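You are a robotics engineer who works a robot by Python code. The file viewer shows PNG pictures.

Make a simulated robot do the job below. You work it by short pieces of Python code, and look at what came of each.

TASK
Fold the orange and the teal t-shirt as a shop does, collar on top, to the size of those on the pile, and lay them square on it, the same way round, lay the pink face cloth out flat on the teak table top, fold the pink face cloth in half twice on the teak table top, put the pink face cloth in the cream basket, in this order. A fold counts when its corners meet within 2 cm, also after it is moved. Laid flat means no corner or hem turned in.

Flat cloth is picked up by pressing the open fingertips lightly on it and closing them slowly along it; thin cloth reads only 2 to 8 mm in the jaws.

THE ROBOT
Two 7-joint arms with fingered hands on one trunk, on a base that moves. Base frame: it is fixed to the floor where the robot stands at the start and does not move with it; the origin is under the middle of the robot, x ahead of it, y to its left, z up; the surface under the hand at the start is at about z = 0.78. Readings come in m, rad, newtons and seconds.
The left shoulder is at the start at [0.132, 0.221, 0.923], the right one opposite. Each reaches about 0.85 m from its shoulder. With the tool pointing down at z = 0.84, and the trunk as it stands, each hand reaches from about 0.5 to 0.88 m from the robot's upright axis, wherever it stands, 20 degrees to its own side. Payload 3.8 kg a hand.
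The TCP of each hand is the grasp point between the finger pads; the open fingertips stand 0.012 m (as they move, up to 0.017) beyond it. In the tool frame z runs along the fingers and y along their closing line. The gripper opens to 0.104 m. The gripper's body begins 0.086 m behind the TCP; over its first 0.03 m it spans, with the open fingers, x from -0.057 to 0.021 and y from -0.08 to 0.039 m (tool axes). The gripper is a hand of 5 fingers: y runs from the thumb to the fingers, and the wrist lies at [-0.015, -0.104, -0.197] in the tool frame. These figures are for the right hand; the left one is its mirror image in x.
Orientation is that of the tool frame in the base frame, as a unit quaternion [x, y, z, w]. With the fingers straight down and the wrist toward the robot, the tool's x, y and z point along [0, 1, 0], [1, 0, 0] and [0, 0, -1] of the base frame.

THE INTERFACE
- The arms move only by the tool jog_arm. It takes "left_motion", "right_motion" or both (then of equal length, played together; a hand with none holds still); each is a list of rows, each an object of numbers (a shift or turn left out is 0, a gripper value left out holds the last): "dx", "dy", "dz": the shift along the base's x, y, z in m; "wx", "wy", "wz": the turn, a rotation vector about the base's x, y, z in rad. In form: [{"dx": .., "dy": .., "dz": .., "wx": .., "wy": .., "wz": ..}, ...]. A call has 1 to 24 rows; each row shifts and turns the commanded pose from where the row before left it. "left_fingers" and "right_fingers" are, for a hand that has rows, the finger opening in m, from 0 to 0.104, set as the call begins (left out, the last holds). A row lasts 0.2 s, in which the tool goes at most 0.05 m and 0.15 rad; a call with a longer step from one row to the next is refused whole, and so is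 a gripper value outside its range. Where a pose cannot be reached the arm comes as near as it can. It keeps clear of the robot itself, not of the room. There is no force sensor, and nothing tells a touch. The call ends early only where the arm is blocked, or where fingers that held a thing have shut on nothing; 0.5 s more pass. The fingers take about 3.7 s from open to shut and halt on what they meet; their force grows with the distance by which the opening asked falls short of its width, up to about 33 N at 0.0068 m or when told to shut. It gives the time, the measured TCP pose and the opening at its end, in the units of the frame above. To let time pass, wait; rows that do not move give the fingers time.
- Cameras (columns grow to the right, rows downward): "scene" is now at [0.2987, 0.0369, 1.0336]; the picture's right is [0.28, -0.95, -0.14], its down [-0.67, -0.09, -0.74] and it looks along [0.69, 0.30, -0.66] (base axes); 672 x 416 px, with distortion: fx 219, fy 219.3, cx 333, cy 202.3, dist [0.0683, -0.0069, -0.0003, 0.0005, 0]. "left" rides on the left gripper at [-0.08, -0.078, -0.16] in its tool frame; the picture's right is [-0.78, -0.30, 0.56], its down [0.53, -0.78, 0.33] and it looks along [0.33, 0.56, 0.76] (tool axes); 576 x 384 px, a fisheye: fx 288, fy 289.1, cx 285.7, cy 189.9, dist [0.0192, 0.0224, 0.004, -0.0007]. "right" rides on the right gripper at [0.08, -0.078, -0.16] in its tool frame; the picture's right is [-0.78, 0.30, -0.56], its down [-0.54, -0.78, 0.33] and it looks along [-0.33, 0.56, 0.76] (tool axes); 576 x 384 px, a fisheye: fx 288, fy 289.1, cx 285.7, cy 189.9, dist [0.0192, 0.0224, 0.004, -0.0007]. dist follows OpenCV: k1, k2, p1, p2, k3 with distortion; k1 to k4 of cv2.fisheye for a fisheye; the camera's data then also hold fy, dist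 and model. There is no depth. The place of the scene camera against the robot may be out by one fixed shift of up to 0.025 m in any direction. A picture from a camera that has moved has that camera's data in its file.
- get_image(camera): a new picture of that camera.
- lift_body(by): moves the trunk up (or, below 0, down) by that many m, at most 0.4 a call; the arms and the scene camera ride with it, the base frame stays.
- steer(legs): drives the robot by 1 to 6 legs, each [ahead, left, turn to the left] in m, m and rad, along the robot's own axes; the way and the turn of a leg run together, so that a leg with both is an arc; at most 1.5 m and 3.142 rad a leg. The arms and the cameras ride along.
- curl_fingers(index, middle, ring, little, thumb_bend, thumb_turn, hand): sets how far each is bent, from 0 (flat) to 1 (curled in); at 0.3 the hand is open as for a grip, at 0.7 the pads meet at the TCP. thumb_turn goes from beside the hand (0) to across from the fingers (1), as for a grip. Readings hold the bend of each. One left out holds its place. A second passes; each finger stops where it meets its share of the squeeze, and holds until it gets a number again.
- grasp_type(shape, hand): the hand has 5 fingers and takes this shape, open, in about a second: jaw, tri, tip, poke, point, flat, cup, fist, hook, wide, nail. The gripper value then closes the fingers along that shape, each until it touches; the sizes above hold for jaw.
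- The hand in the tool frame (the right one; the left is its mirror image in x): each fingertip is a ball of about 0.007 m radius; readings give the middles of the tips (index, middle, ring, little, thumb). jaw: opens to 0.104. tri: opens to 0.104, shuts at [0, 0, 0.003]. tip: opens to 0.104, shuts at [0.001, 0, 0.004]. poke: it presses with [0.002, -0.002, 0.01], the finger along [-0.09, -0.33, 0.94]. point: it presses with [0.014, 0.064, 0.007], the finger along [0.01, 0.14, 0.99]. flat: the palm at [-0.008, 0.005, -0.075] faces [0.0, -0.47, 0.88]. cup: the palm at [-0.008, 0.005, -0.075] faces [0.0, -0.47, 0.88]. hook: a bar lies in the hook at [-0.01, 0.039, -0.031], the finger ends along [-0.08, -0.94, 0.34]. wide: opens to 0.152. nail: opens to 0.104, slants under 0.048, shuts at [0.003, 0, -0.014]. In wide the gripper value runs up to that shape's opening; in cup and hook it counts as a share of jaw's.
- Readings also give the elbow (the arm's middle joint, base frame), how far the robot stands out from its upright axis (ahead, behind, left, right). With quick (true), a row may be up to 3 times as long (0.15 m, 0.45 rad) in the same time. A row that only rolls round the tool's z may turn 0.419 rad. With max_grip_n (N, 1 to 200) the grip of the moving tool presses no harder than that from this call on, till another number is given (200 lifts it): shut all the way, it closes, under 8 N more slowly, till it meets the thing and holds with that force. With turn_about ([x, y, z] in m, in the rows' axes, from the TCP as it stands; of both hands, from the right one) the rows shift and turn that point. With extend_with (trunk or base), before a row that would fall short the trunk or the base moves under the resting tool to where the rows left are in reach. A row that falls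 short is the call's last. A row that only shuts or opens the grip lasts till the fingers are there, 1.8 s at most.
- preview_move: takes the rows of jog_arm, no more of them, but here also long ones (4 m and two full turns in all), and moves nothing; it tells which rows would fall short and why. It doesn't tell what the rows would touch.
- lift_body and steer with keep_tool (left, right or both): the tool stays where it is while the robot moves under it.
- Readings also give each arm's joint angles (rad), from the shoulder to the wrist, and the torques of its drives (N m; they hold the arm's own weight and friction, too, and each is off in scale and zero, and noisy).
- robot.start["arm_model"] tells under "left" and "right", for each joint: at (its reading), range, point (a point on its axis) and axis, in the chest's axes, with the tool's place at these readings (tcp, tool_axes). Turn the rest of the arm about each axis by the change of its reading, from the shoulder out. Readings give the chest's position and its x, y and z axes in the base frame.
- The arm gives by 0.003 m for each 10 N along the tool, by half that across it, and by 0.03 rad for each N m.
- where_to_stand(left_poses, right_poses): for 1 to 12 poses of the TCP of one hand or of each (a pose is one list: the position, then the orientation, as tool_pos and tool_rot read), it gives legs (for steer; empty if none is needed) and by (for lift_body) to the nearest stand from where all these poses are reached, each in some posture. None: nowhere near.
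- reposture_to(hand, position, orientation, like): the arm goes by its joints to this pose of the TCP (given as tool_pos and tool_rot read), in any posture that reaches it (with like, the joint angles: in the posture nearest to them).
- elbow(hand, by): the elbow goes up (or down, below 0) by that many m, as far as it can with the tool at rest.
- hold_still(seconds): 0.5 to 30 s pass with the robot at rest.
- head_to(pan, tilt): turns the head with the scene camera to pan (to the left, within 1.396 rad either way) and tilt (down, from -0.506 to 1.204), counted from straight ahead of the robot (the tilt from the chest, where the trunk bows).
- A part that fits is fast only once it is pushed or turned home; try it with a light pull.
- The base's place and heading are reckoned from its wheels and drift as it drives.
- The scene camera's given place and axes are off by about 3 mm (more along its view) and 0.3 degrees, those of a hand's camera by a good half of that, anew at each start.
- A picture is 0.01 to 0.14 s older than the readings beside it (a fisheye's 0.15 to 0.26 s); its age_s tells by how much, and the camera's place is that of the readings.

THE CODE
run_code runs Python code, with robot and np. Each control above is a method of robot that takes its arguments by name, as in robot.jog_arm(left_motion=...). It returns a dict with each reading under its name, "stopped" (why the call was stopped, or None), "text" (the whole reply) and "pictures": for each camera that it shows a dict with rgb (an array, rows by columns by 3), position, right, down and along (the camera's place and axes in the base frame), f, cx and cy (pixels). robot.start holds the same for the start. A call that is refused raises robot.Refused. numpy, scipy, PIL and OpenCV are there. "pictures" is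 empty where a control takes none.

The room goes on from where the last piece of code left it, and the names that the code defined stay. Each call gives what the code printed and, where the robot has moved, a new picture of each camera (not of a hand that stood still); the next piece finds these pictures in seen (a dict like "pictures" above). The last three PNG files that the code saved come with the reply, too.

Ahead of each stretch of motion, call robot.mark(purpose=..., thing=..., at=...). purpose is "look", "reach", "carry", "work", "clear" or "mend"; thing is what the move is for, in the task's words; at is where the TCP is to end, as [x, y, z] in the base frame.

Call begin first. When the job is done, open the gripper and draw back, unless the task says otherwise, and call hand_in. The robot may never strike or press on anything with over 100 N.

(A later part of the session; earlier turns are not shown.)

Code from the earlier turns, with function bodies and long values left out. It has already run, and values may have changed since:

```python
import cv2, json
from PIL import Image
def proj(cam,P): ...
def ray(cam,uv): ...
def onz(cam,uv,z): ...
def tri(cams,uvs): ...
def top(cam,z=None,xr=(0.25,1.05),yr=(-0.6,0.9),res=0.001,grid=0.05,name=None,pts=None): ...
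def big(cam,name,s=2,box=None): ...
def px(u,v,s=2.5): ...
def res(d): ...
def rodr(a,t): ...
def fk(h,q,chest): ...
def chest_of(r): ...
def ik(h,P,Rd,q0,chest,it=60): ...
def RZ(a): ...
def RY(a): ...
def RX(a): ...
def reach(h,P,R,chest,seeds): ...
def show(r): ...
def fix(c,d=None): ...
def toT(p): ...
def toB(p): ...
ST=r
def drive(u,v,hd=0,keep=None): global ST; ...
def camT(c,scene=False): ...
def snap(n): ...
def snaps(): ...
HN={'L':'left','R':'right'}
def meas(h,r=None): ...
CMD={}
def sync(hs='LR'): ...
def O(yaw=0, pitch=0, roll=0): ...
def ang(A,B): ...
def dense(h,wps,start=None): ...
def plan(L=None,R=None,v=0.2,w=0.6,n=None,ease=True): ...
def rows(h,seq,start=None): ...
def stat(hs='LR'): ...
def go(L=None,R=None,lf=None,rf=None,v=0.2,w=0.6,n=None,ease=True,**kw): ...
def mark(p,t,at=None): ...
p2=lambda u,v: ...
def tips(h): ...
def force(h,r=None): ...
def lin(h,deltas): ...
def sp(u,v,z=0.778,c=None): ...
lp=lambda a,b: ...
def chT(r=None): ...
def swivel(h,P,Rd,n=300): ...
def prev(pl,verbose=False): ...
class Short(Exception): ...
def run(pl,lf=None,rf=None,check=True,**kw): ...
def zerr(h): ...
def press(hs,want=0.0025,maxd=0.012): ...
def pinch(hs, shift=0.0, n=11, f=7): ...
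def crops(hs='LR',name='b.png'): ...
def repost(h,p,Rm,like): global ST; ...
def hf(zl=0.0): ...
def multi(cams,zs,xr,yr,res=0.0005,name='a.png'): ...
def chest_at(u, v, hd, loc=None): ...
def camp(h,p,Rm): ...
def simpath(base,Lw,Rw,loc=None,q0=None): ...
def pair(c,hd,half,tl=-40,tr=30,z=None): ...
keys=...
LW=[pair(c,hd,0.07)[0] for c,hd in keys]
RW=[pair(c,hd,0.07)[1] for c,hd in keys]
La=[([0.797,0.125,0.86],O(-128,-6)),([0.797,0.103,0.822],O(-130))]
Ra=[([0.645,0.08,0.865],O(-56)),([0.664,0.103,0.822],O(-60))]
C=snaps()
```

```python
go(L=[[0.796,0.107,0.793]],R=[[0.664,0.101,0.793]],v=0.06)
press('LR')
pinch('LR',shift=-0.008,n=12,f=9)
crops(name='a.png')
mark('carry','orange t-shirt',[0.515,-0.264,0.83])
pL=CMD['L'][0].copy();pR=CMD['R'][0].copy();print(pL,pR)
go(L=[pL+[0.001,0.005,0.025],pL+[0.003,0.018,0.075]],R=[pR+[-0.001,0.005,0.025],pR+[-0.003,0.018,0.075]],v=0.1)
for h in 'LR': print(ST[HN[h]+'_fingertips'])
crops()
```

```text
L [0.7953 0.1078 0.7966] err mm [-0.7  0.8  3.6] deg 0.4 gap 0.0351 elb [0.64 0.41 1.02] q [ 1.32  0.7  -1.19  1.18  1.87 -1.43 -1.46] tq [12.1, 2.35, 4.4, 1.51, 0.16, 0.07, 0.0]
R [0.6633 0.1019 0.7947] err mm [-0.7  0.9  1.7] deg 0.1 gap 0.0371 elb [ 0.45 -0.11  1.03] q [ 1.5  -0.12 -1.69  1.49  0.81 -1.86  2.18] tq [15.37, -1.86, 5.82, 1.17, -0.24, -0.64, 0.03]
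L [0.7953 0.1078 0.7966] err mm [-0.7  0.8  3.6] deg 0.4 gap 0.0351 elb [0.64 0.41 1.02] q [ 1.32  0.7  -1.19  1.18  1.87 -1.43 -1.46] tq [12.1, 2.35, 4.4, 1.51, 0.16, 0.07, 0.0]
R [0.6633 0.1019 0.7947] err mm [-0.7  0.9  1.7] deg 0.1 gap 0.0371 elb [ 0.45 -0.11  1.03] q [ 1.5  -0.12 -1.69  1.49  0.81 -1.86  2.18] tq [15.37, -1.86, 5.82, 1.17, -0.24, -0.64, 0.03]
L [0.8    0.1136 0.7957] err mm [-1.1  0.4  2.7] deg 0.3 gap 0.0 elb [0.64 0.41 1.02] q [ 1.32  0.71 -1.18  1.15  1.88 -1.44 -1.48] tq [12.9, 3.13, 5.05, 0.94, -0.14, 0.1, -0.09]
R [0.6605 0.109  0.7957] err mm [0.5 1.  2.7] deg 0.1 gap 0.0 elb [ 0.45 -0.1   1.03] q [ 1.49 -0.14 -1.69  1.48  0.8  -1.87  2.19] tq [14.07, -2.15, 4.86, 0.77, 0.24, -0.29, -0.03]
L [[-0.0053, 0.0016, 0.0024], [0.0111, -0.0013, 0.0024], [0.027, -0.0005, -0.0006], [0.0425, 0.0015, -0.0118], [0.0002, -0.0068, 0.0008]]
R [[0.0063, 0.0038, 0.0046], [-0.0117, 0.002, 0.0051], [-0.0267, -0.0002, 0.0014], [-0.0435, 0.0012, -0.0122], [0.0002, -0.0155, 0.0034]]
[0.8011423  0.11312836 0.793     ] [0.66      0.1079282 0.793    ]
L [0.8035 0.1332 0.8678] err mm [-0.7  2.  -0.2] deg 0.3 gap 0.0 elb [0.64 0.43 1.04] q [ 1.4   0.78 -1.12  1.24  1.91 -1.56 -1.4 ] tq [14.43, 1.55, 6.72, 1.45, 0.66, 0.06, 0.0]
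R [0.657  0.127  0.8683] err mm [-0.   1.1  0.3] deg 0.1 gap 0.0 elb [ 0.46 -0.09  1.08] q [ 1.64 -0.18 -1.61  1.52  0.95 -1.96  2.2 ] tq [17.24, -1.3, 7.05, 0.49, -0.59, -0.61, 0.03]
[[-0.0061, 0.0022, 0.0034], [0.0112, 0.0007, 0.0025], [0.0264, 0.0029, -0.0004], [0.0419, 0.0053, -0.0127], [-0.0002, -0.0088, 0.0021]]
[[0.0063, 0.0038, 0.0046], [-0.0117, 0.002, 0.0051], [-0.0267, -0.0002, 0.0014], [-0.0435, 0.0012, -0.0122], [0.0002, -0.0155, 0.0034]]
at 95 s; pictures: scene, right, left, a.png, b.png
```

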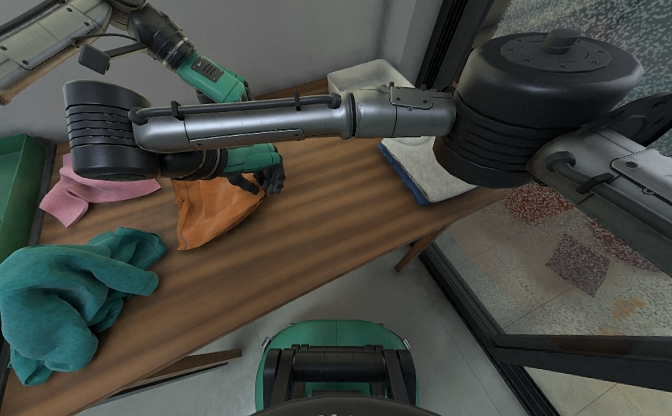

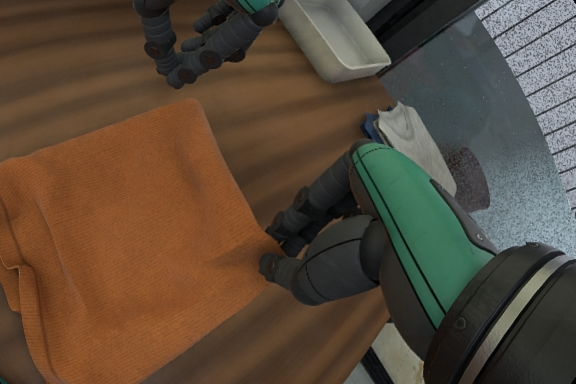

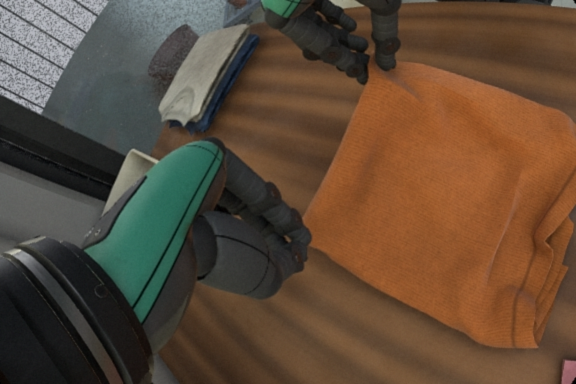

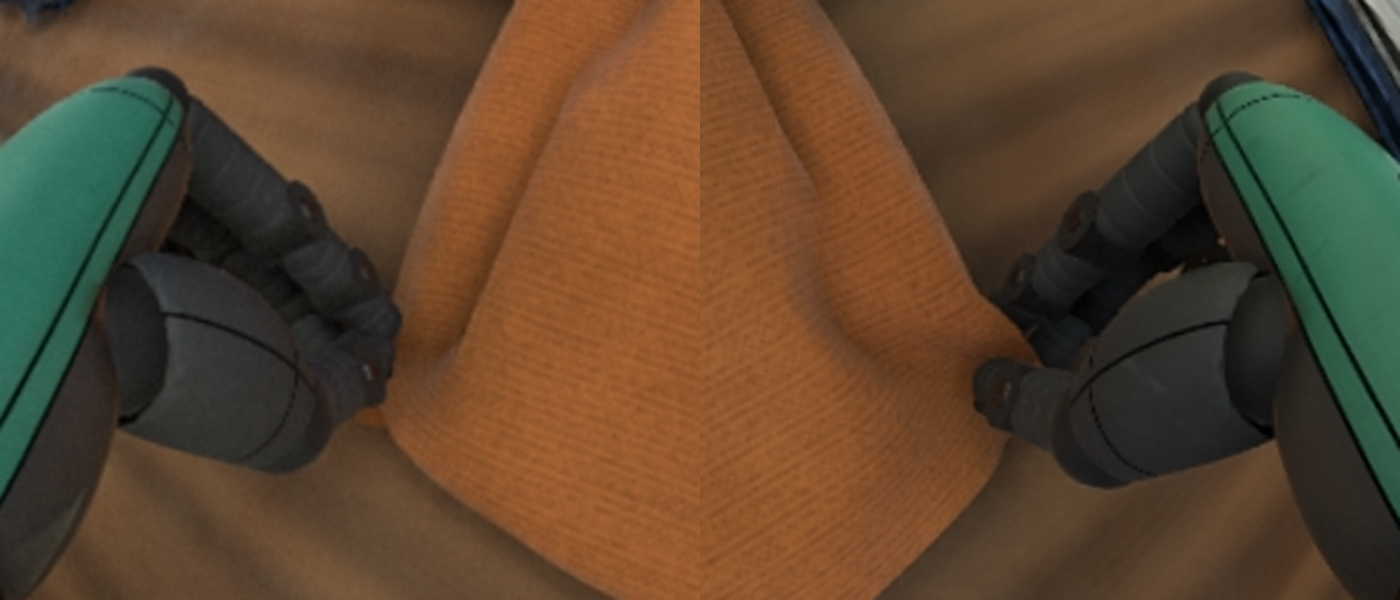

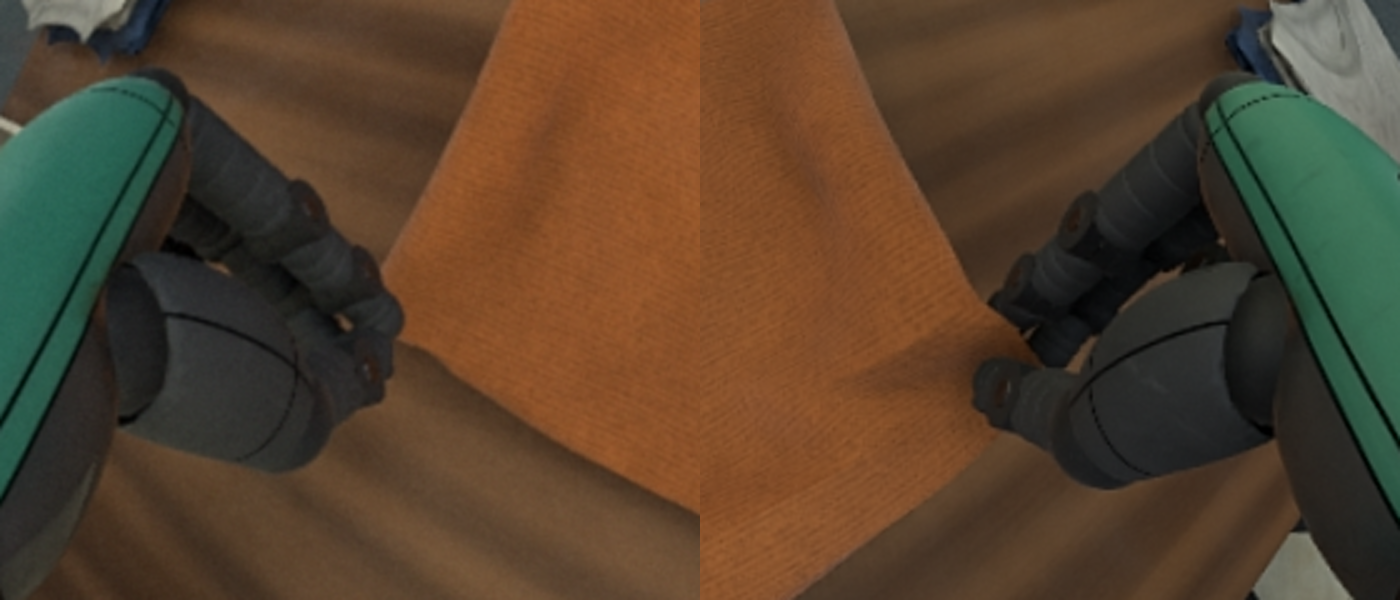

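```python
mark('mend','orange t-shirt',[0.787,0.115,0.795])
go(L=[([0.798,0.122,0.85],O(-127)),([0.792,0.114,0.826],O(-124))],R=[[0.659,0.116,0.84],[0.66,0.109,0.808]],lf=0.044,n=9)
C=snaps()
Image.fromarray(np.hstack([top(C['left'],z=0.797,xr=(0.6,0.87),yr=(0.03,0.35),res=0.0004,pts=tips('L')),top(C['right'],z=0.797,xr=(0.6,0.87),yr=(0.03,0.35),res=0.0004,pts=tips('R'))])).save('a.png')
```

```text
L [0.7918 0.1156 0.8258] err mm [-0.2  1.6 -0.2] deg 0.3 gap 0.0436 elb [0.64 0.43 1.03] q [ 1.34  0.79 -1.17  1.31  1.89 -1.4  -1.31] tq [14.33, 1.87, 7.11, 1.43, 0.61, 0.21, -0.02]
R [0.6601 0.1105 0.8081] err mm [0.1 1.5 0.1] deg 0.2 gap 0.0 elb [ 0.45 -0.1   1.05] q [ 1.55 -0.14 -1.7   1.5   0.86 -1.87  2.21] tq [17.31, -1.33, 6.96, 0.76, -0.63, -0.58, 0.11]
at 98 s; pictures: scene, right, left, a.png
```

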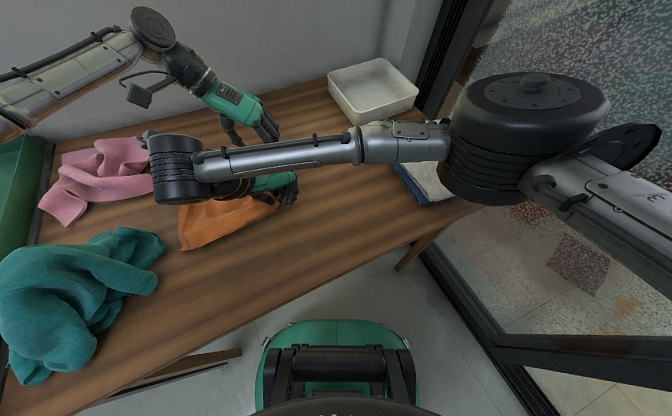

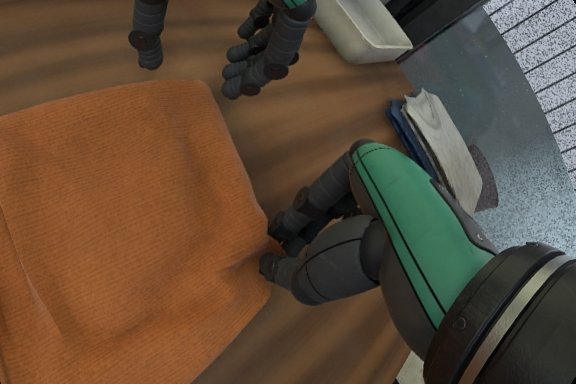

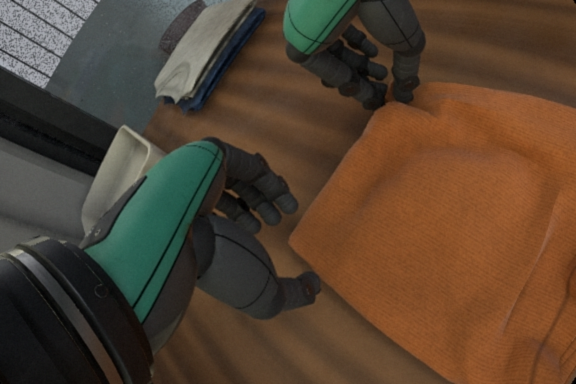

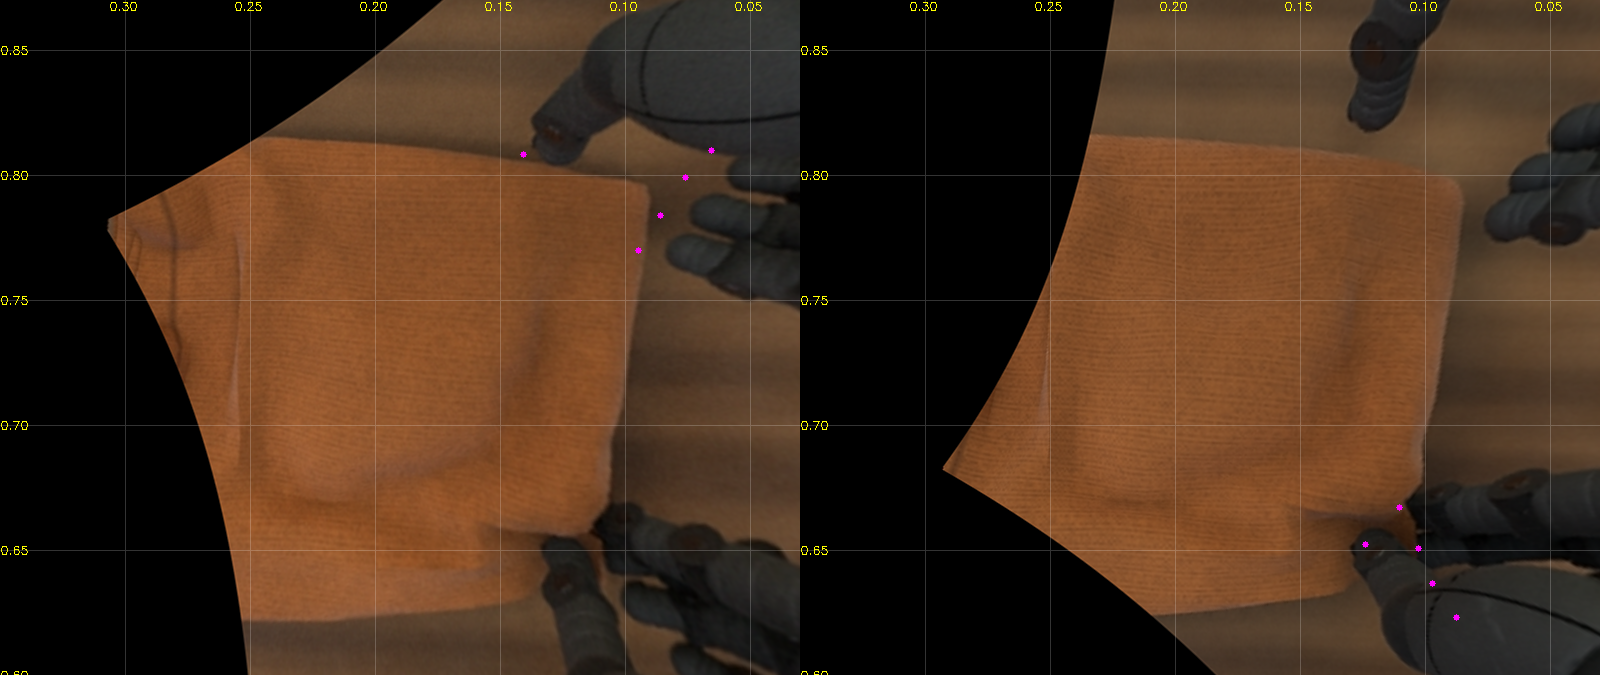

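```python
go(L=[([0.772,0.105,0.818],O(-125)),([0.768,0.103,0.793],O(-125))],R=[([0.658,0.109,0.808],O(-48)),([0.657,0.109,0.806],O(-47))],v=0.07)
press('L')
crops('L',name='c.png')
pinch('L',shift=-0.012,n=13,f=9)
crops(name='a.png')
```

```text
L [0.7676 0.1045 0.7963] err mm [-0.4  1.5  3.3] deg 0.4 gap 0.0443 elb [0.63 0.44 1.02] q [ 1.27  0.8  -1.18  1.38  1.86 -1.32 -1.3 ] tq [10.37, 2.71, 4.92, 1.39, 0.25, 0.27, -0.1]
R [0.6564 0.1104 0.8065] err mm [-0.6  1.4  0.5] deg 0.4 gap 0.0 elb [ 0.45 -0.12  1.03] q [ 1.5  -0.06 -1.67  1.63  0.73 -1.82  2.02] tq [17.6, -1.5, 6.75, 1.44, -0.64, -0.52, 0.07]
L [0.7676 0.1045 0.7963] err mm [-0.4  1.5  3.3] deg 0.4 gap 0.0443 elb [0.63 0.44 1.02] q [ 1.27  0.8  -1.18  1.38  1.86 -1.32 -1.3 ] tq [10.37, 2.71, 4.92, 1.39, 0.25, 0.27, -0.1]
L [0.7747 0.114  0.797 ] err mm [-0.2  1.2  4. ] deg 0.4 gap 0.0007 elb [0.63 0.44 1.02] q [ 1.27  0.81 -1.18  1.36  1.87 -1.34 -1.33] tq [10.87, 2.46, 4.47, 1.27, 0.06, 0.14, -0.06]
L [[-0.007, 0.0017, 0.0041], [0.0107, 0.002, 0.0043], [0.0278, 0.0005, -0.0002], [0.0431, 0.002, -0.0121], [-0.0009, -0.0174, 0.0033]]
at 103 s; pictures: scene, right, left, c.png, a.png
```

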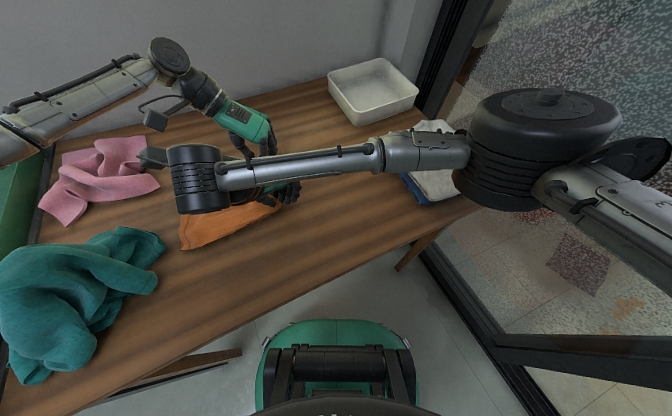

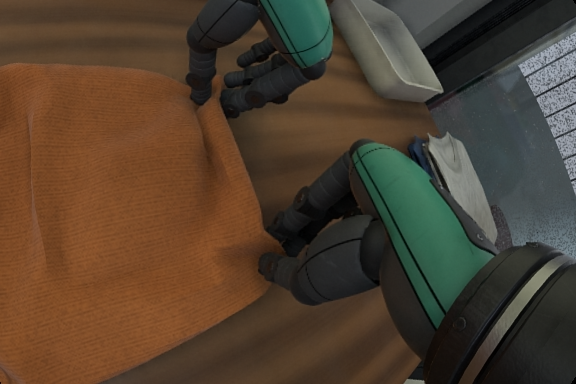

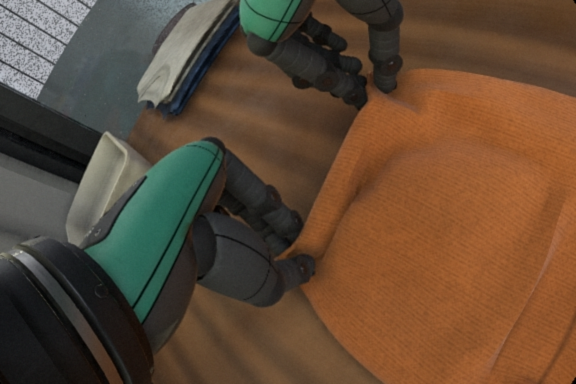

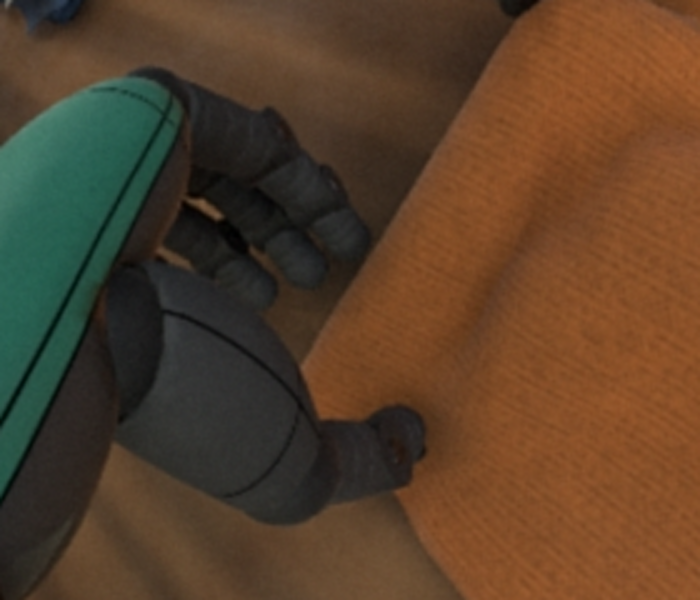

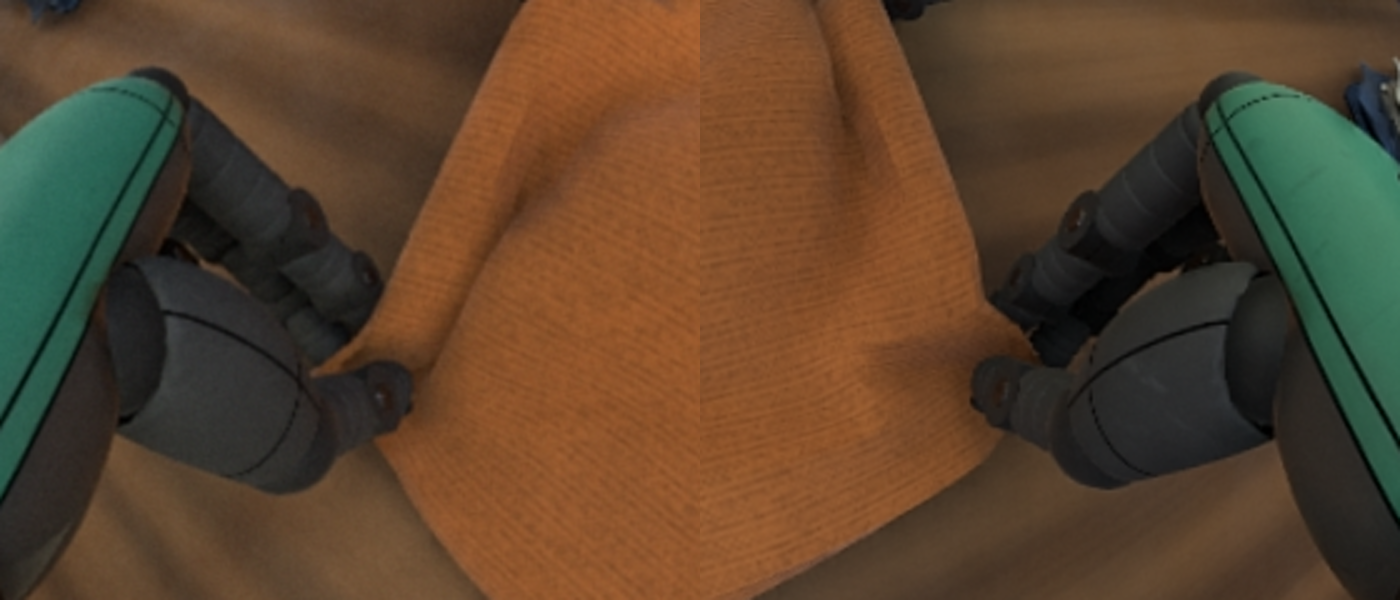

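```python
mark('carry','orange t-shirt',[0.515,-0.264,0.83])
def pair2(c,hd,half,tl=-37,tr=36,pitch=0):
    c=np.array(c,float);e=RZ(hd)@[0,1,0];T=RZ(hd)@RY(-pitch)@RZ(-hd)
    return (c+e*half,T@O(hd+tl)),(c-e*half,T@O(hd+tr))
def gopair(keys,half,tl=-37,tr=36,**kw):
    W=[pair2(k[0],k[1],half,tl,tr,k[2] if len(k)>2 else 0) for k in keys]
    return go([w[0] for w in W],[w[1] for w in W],**kw)
gopair([([0.716,0.118,0.835],-89),([0.718,0.14,0.93],-87),([0.722,0.125,1.03],-78),([0.73,0.0,1.065],-45)],0.064,v=0.14,w=0.5)
for h in 'LR': print(ST[HN[h]+'_fingertips'])
C=snaps();big(C['scene'],'a.png',3,(150,0,550,280))
```

```text
L [0.7747 0.0468 1.0659] err mm [-0.5  1.5  0.9] deg 0.4 gap 0.0009 elb [0.65 0.42 1.12] q [ 1.75  0.78 -1.13  1.58  1.68 -1.38 -0.18] tq [13.86, 1.04, 7.65, -0.1, -0.16, 0.66, -0.09]
R [ 0.6843 -0.0447  1.0654] err mm [-0.4  0.5  0.4] deg 0.3 gap 0.0 elb [ 0.34 -0.26  1.2 ] q [ 2.09  0.54 -1.49  1.8   1.36 -1.39  1.  ] tq [19.25, 0.0, 7.06, -1.41, -0.78, 0.2, -0.04]
[[-0.0073, 0.0032, 0.0042], [0.0107, 0.002, 0.0043], [0.0278, 0.0005, -0.0002], [0.0431, 0.002, -0.0121], [-0.0008, -0.0152, 0.0038]]
[[0.006, 0.004, 0.0044], [-0.0114, 0.0015, 0.0049], [-0.0267, -0.0002, 0.0014], [-0.0435, 0.0012, -0.0122], [0.0017, -0.0143, 0.0031]]
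at 107 s; pictures: scene, right, left, a.png
```

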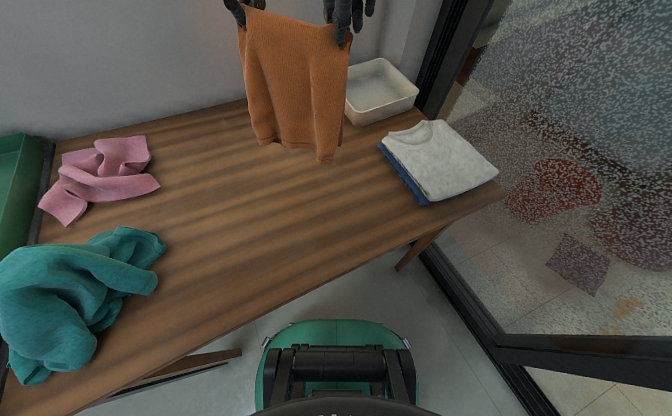

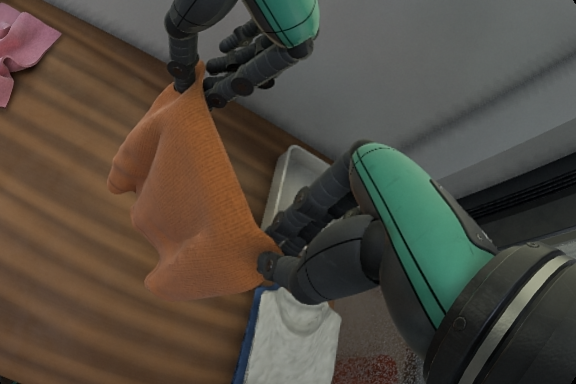

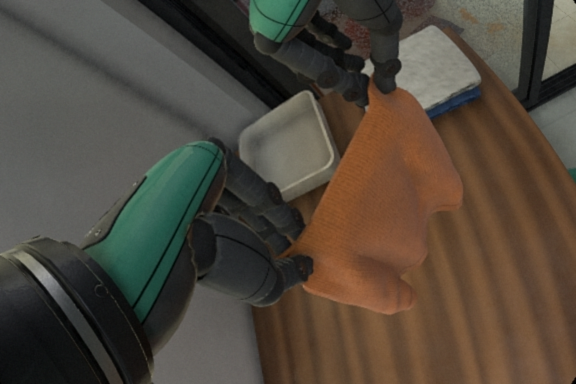

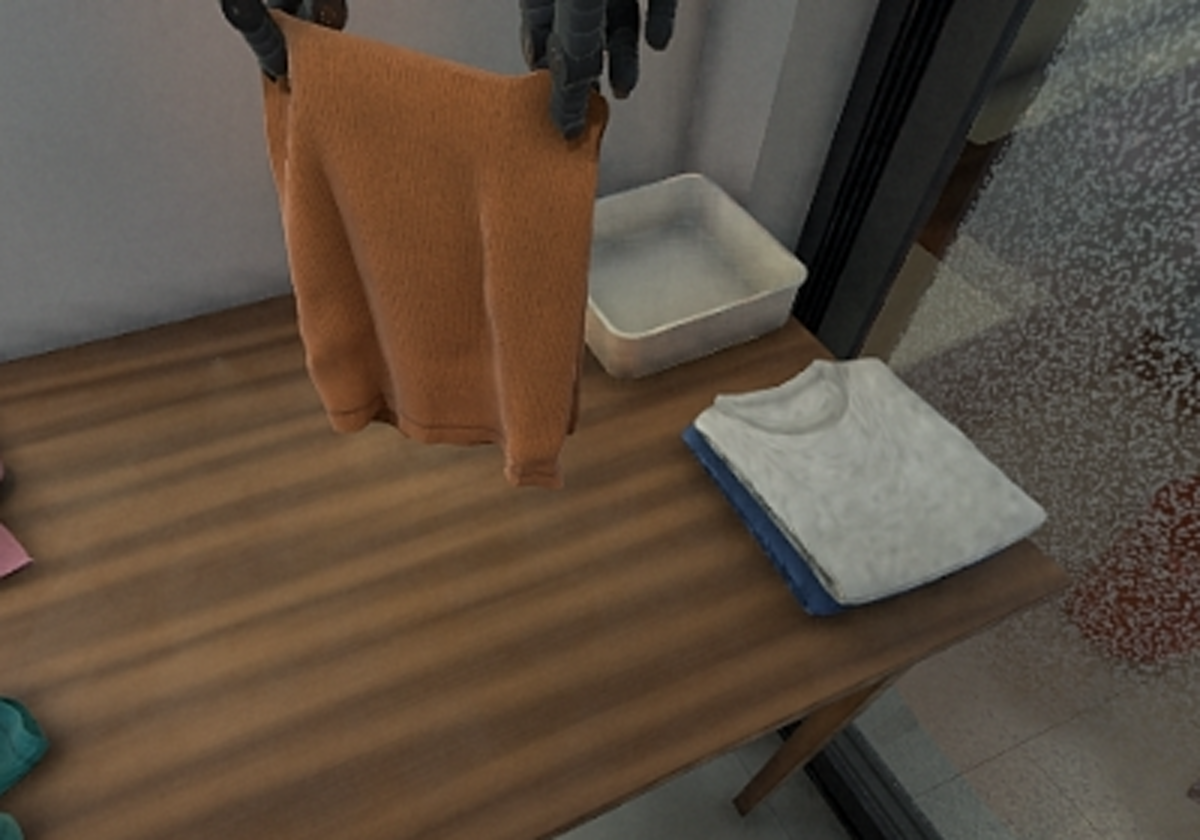

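```python
multi([C['scene'],C['left'],C['right']],[0.81],(0.46,0.82),(-0.42,-0.12),res=0.0006)
def vplane(c,p0,e,n,sr,zr,res=0.0006,name=None,grid=0.05):
    # view rectified on the vertical plane through p0 with direction e (to the left)
    ss=np.arange(sr[1],sr[0],-res);zs=np.arange(zr[1],zr[0],-res)
    Z,Sx=np.meshgrid(zs,ss,indexing='ij');Pw=np.array([p0[0],p0[1],0])+Sx[...,None]*np.array(e)+Z[...,None]*np.array([0,0,1.])
    uv=proj(c,Pw).astype(np.float32);im=np.ascontiguousarray(cv2.remap(c['rgb'],uv[...,0],uv[...,1],cv2.INTER_CUBIC));ov=im.copy()
    for s in np.arange(np.ceil(sr[0]/grid)*grid,sr[1],grid):
        x=int((sr[1]-s)/res);cv2.line(ov,(x,0),(x,im.shape[0]),(255,255,255),1)
    for z in np.arange(np.ceil(zr[0]/grid)*grid,zr[1],grid):
        x=int((zr[1]-z)/res);cv2.line(ov,(0,x),(im.shape[1],x),(255,255,255),1)
    im=cv2.addWeighted(im,0.8,ov,0.2,0)
    for s in np.arange(np.ceil(sr[0]/grid)*grid,sr[1],grid): cv2.putText(im,'%.2f'%s,(int((sr[1]-s)/res)-15,10),0,0.4,(255,255,0))
    for z in np.arange(np.ceil(zr[0]/grid)*grid,zr[1],grid): cv2.putText(im,'%.2f'%z,(0,int((zr[1]-z)/res)),0,0.4,(255,255,0))
    if name: Image.fromarray(im).save(name)
    return im
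e=RZ(-45)@[0,1,0];n_=RZ(-45)@[1,0,0]
vplane(C['scene'],np.array([0.73,0,0])-0.025*n_,e,None,(-0.15,0.15),(0.78,1.1),name='b.png');
```

```text
at 107 s; pictures: a.png, b.png
```

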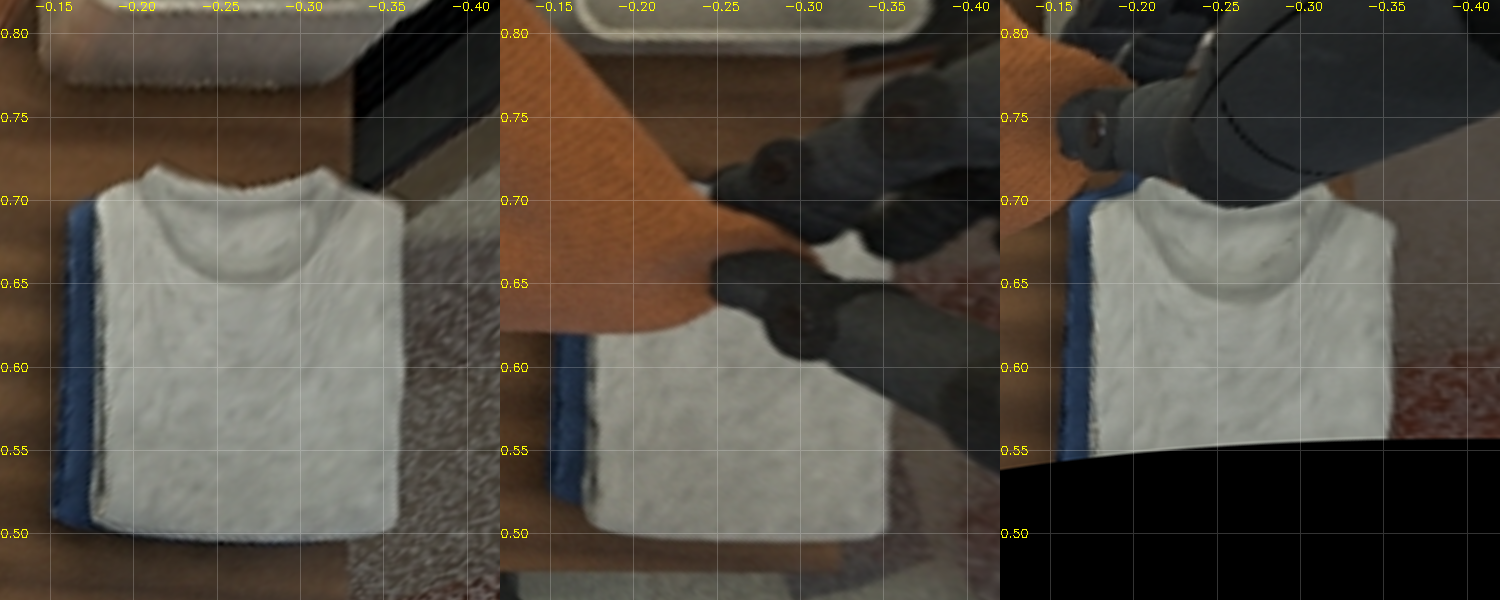

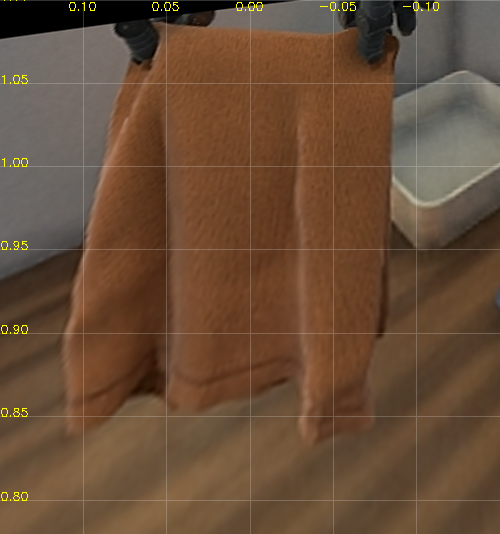

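```python
VP=-0.264
k1=[([0.75,-0.17,1.068],-12),([0.765,VP,1.052],-1),([0.74,VP,1.02],-1,3),([0.70,VP,0.992],-1,6),([0.645,VP,0.945],-1,10)]
k2=[([0.58,VP,0.885],-1,15),([0.514,VP,0.83],-1,18)]
W=[pair2(k[0],k[1],0.066,-42,30,k[2] if len(k)>2 else 0) for k in k1+k2]
print(prev(plan([w[0] for w in W],[w[1] for w in W]),True))
simpath((0.211,0.185,-25.76),[w[0] for w in W],[w[1] for w in W])
```

```text
right hand would fall short: row 9 (row 9: the arm is stretched; short by 0.007 m and 0.017 rad; another posture of the arm reaches the last pose; with extend_with the robot looks for a place from which the rows are in reach)
False
0  L e0.000 m0.68(j6) elb[0.65 0.29 1.16] wr[ 0.71 -0.01  1.27] R e0.000 m0.75(j6) elb[ 0.33 -0.29  1.16] wr[ 0.64 -0.28  1.27] cams 0.095
1  L e0.000 m0.34(j2) elb[0.6  0.19 1.17] wr[ 0.7  -0.12  1.25] R e0.008 m0.29(j4) elb[ 0.4  -0.22  1.17] wr[ 0.67 -0.39  1.25] cams 0.095
2  L e0.000 m0.41(j2) elb[0.61 0.2  1.15] wr[ 0.66 -0.12  1.21] R e0.000 m0.70(j6) elb[ 0.35 -0.28  1.14] wr[ 0.64 -0.39  1.21] cams 0.095
3  L e0.000 m0.44(j2) elb[0.62 0.21 1.15] wr[ 0.61 -0.12  1.18] R e0.000 m0.83(j6) elb[ 0.28 -0.32  1.11] wr[ 0.59 -0.39  1.18] cams 0.095
4  L e0.000 m0.42(j2) elb[0.62 0.21 1.13] wr[ 0.55 -0.12  1.13] R e0.000 m0.96(j5) elb[ 0.2  -0.33  1.09] wr[ 0.53 -0.39  1.12] cams 0.095
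5  L e0.000 m0.32(j2) elb[0.6  0.18 1.11] wr[ 0.47 -0.11  1.06] R e0.000 m0.78(j4) elb[ 0.12 -0.33  1.08] wr[ 0.45 -0.39  1.05] cams 0.095
6  L e0.000 m0.16(j2) elb[0.57 0.15 1.09] wr[ 0.39 -0.11  1.  ] R e0.000 m0.53(j5) elb[ 0.07 -0.32  1.1 ] wr[ 0.37 -0.39  0.99] cams 0.095
at 109 s; pictures: scene
```

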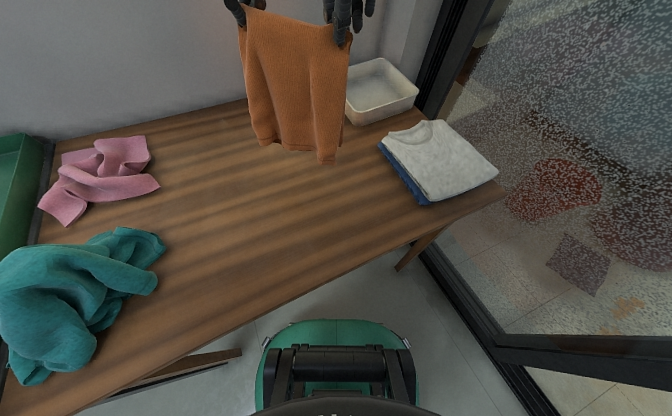

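```python
k1=[([0.75,-0.17,1.068],-12,5),([0.765,VP,1.05],-1,9),([0.74,VP,1.02],-1,10),([0.70,VP,0.992],-1,11),([0.645,VP,0.945],-1,13)]
W=[pair2(k[0],k[1],0.066,-37,30,k[2]) for k in k1+k2]
assert prev(plan([w[0] for w in W],[w[1] for w in W]),True)
gopair(k1,0.066,-37,30,v=0.11,w=0.4)
C=snaps();big(C['scene'],'a.png',4,(300,30,560,240))
```

```text
every row is in reach
L [ 0.6451 -0.1967  0.9443] err mm [-1.   1.3 -0.7] deg 0.3 gap 0.0009 elb [0.61 0.2  1.13] q [ 1.83 -0.01 -1.61  1.46  0.81 -1.42  1.3 ] tq [14.24, 1.65, 6.96, -0.74, -0.57, -0.43, -0.17]
R [ 0.644  -0.3286  0.9446] err mm [ 0.2  1.4 -0.4] deg 0.4 gap 0.0 elb [ 0.2  -0.34  1.09] q [ 1.53  1.14 -1.24  1.52  1.91 -0.95 -0.76] tq [19.34, 2.98, 8.82, -0.5, -0.07, 1.29, -0.12]
at 115 s; pictures: scene, right, left, a.png
```

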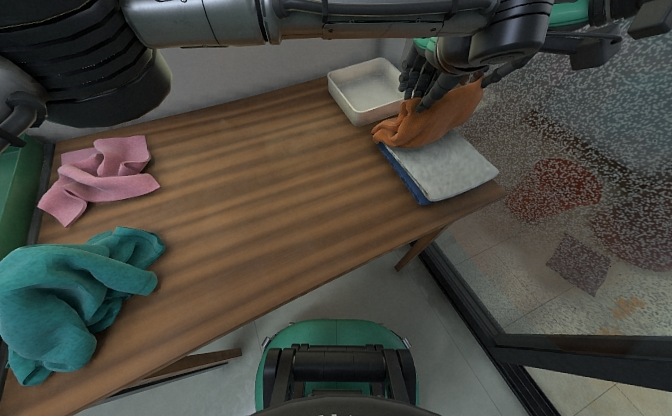

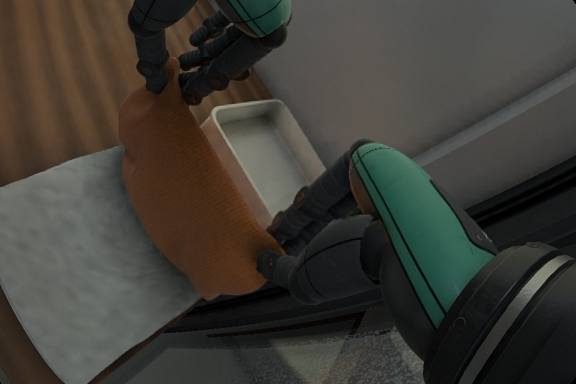

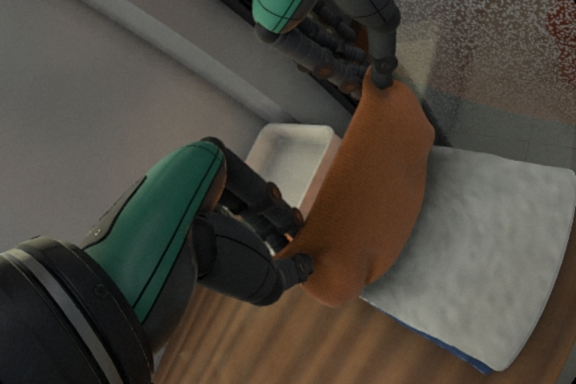

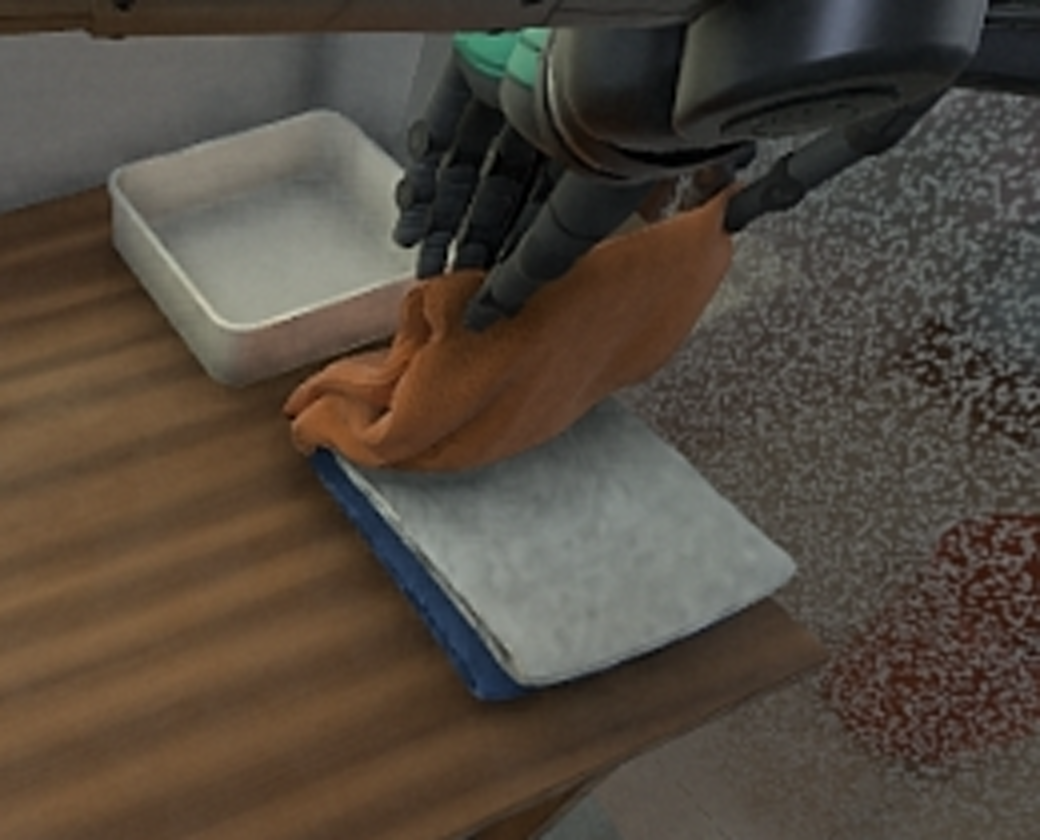

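```python
k2=[([0.58,VP-0.001,0.895],-1,16),([0.535,VP-0.002,0.855],-1,18),([0.513,VP-0.002,0.831],-1,19)]
gopair(k2,0.067,-37,30,v=0.1,w=0.4)
C=snaps();big(C['scene'],'b.png',4,(300,30,560,240))
multi([C['scene'],C['left'],C['right']],[0.825],(0.45,0.8),(-0.42,-0.12),res=0.0006)
```

```text
L [ 0.516  -0.1971  0.8394] err mm [1.8 1.9 8.4] deg 1.0 gap 0.0007 elb [0.56 0.16 1.01] q [ 1.38 -0.23 -1.64  1.53  0.27 -1.71  1.42] tq [4.03, -4.77, 1.74, 2.74, 2.36, 0.22, -0.07]
R [ 0.5144 -0.3312  0.8382] err mm [2.5 1.8 7.2] deg 0.9 gap 0.0 elb [ 0.07 -0.32  1.1 ] q [ 1.17  1.59 -1.33  1.86  2.4  -0.54 -1.37] tq [3.16, 5.88, 2.77, -1.32, -0.97, -0.27, -0.17]
at 117 s; pictures: scene, right, left, b.png, a.png
```

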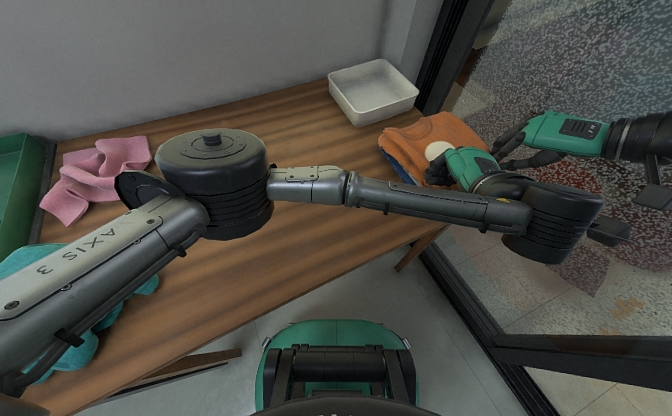

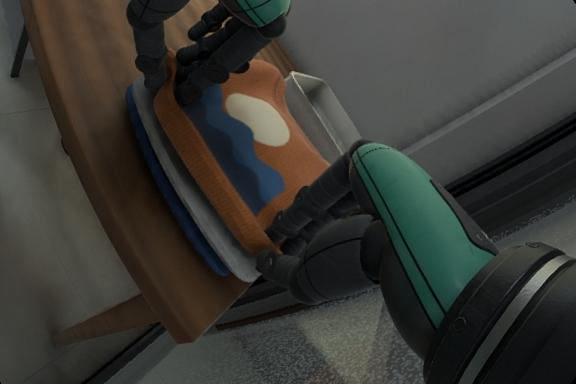

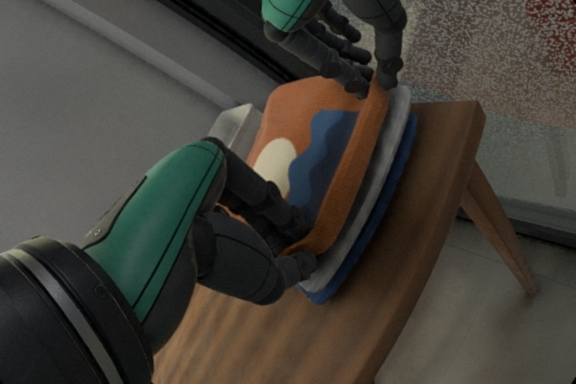

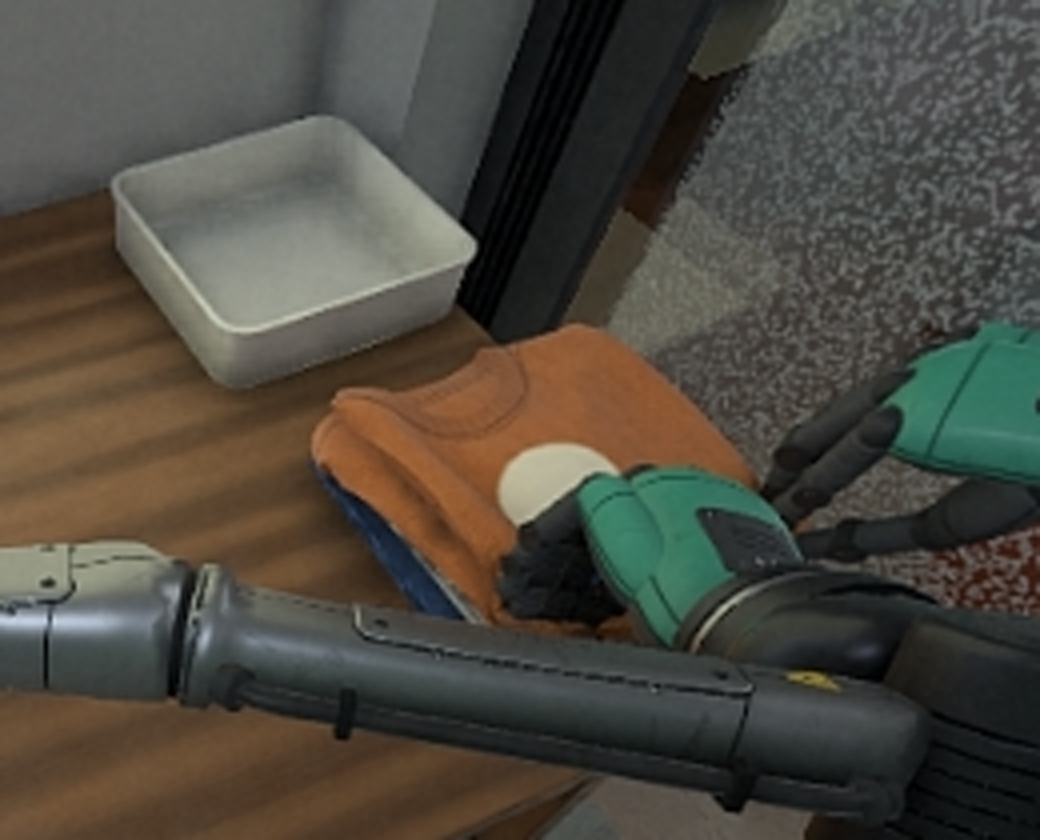

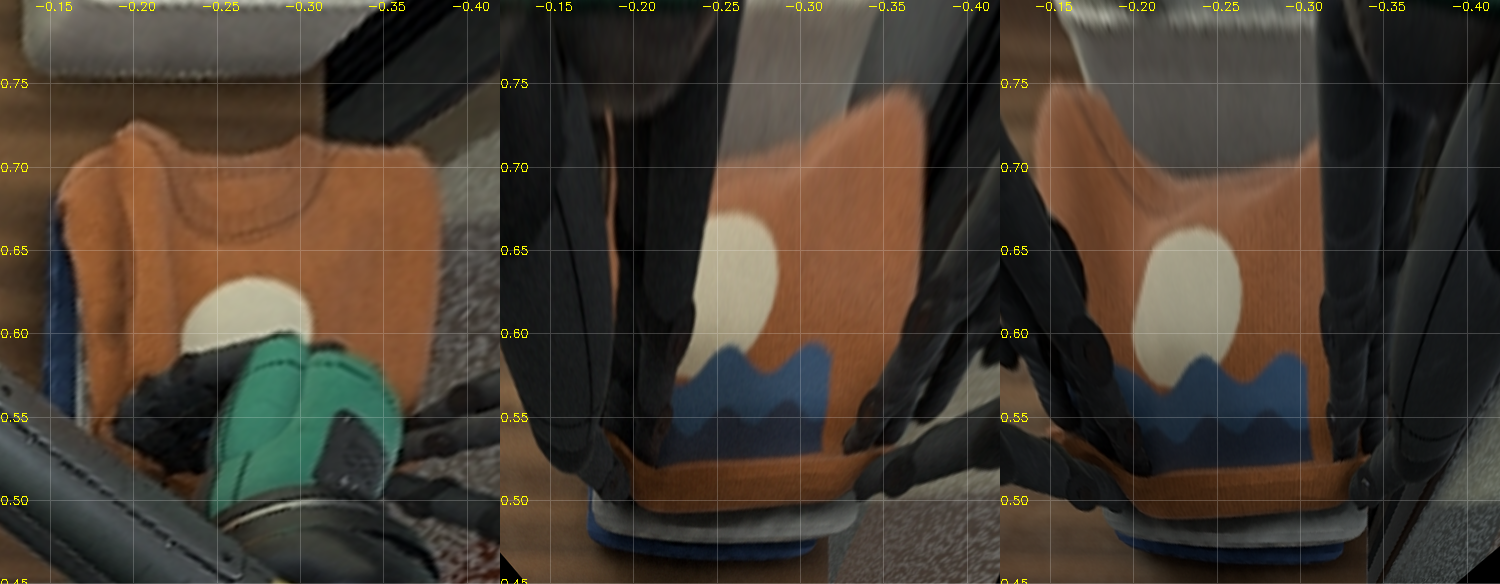

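```python
mark('clear','orange t-shirt',[0.53,-0.264,0.93])
pL=CMD['L'][0].copy();pR=CMD['R'][0].copy()
d=[[0,0,0.008],[0,0,0.002],[-0.002,0,0.002],[-0.005,0,0.003],[-0.006,0,0.006],[-0.003,0,0.014]]
pl={'L':lin('L',d),'R':lin('R',d)}
run(pl,lf=0.028,rf=0.028,quiet=True)
go(L=[([0.53,-0.17,0.90],O(-40,8)),([0.60,-0.06,0.95],O(-50,0))],R=[([0.515,-0.32,0.90],O(25,8)),([0.53,-0.27,0.97],O(10,0))],v=0.16)
C=snaps();big(C['scene'],'b.png',4,(300,30,560,240))
multi([C['scene'],C['left'],C['right']],[0.835],(0.45,0.8),(-0.42,-0.12),res=0.0006)
```

```text
L [ 0.5991 -0.0588  0.9504] err mm [-0.9  1.2  0.4] deg 0.2 gap 0.0292 elb [0.65 0.32 1.04] q [ 1.46  0.42 -1.19  2.06  0.86 -1.61  1.03] tq [12.94, -0.94, 6.81, 0.8, -0.67, 0.27, 0.05]
R [ 0.53   -0.2693  0.9711] err mm [0.  0.7 1.1] deg 0.3 gap 0.0304 elb [ 0.11 -0.33  1.1 ] q [ 1.41  1.44 -1.02  2.07  1.62 -1.12  0.  ] tq [11.99, 2.16, 7.71, -0.33, 0.16, 1.15, -0.05]
at 121 s; pictures: scene, right, left, b.png, a.png
```

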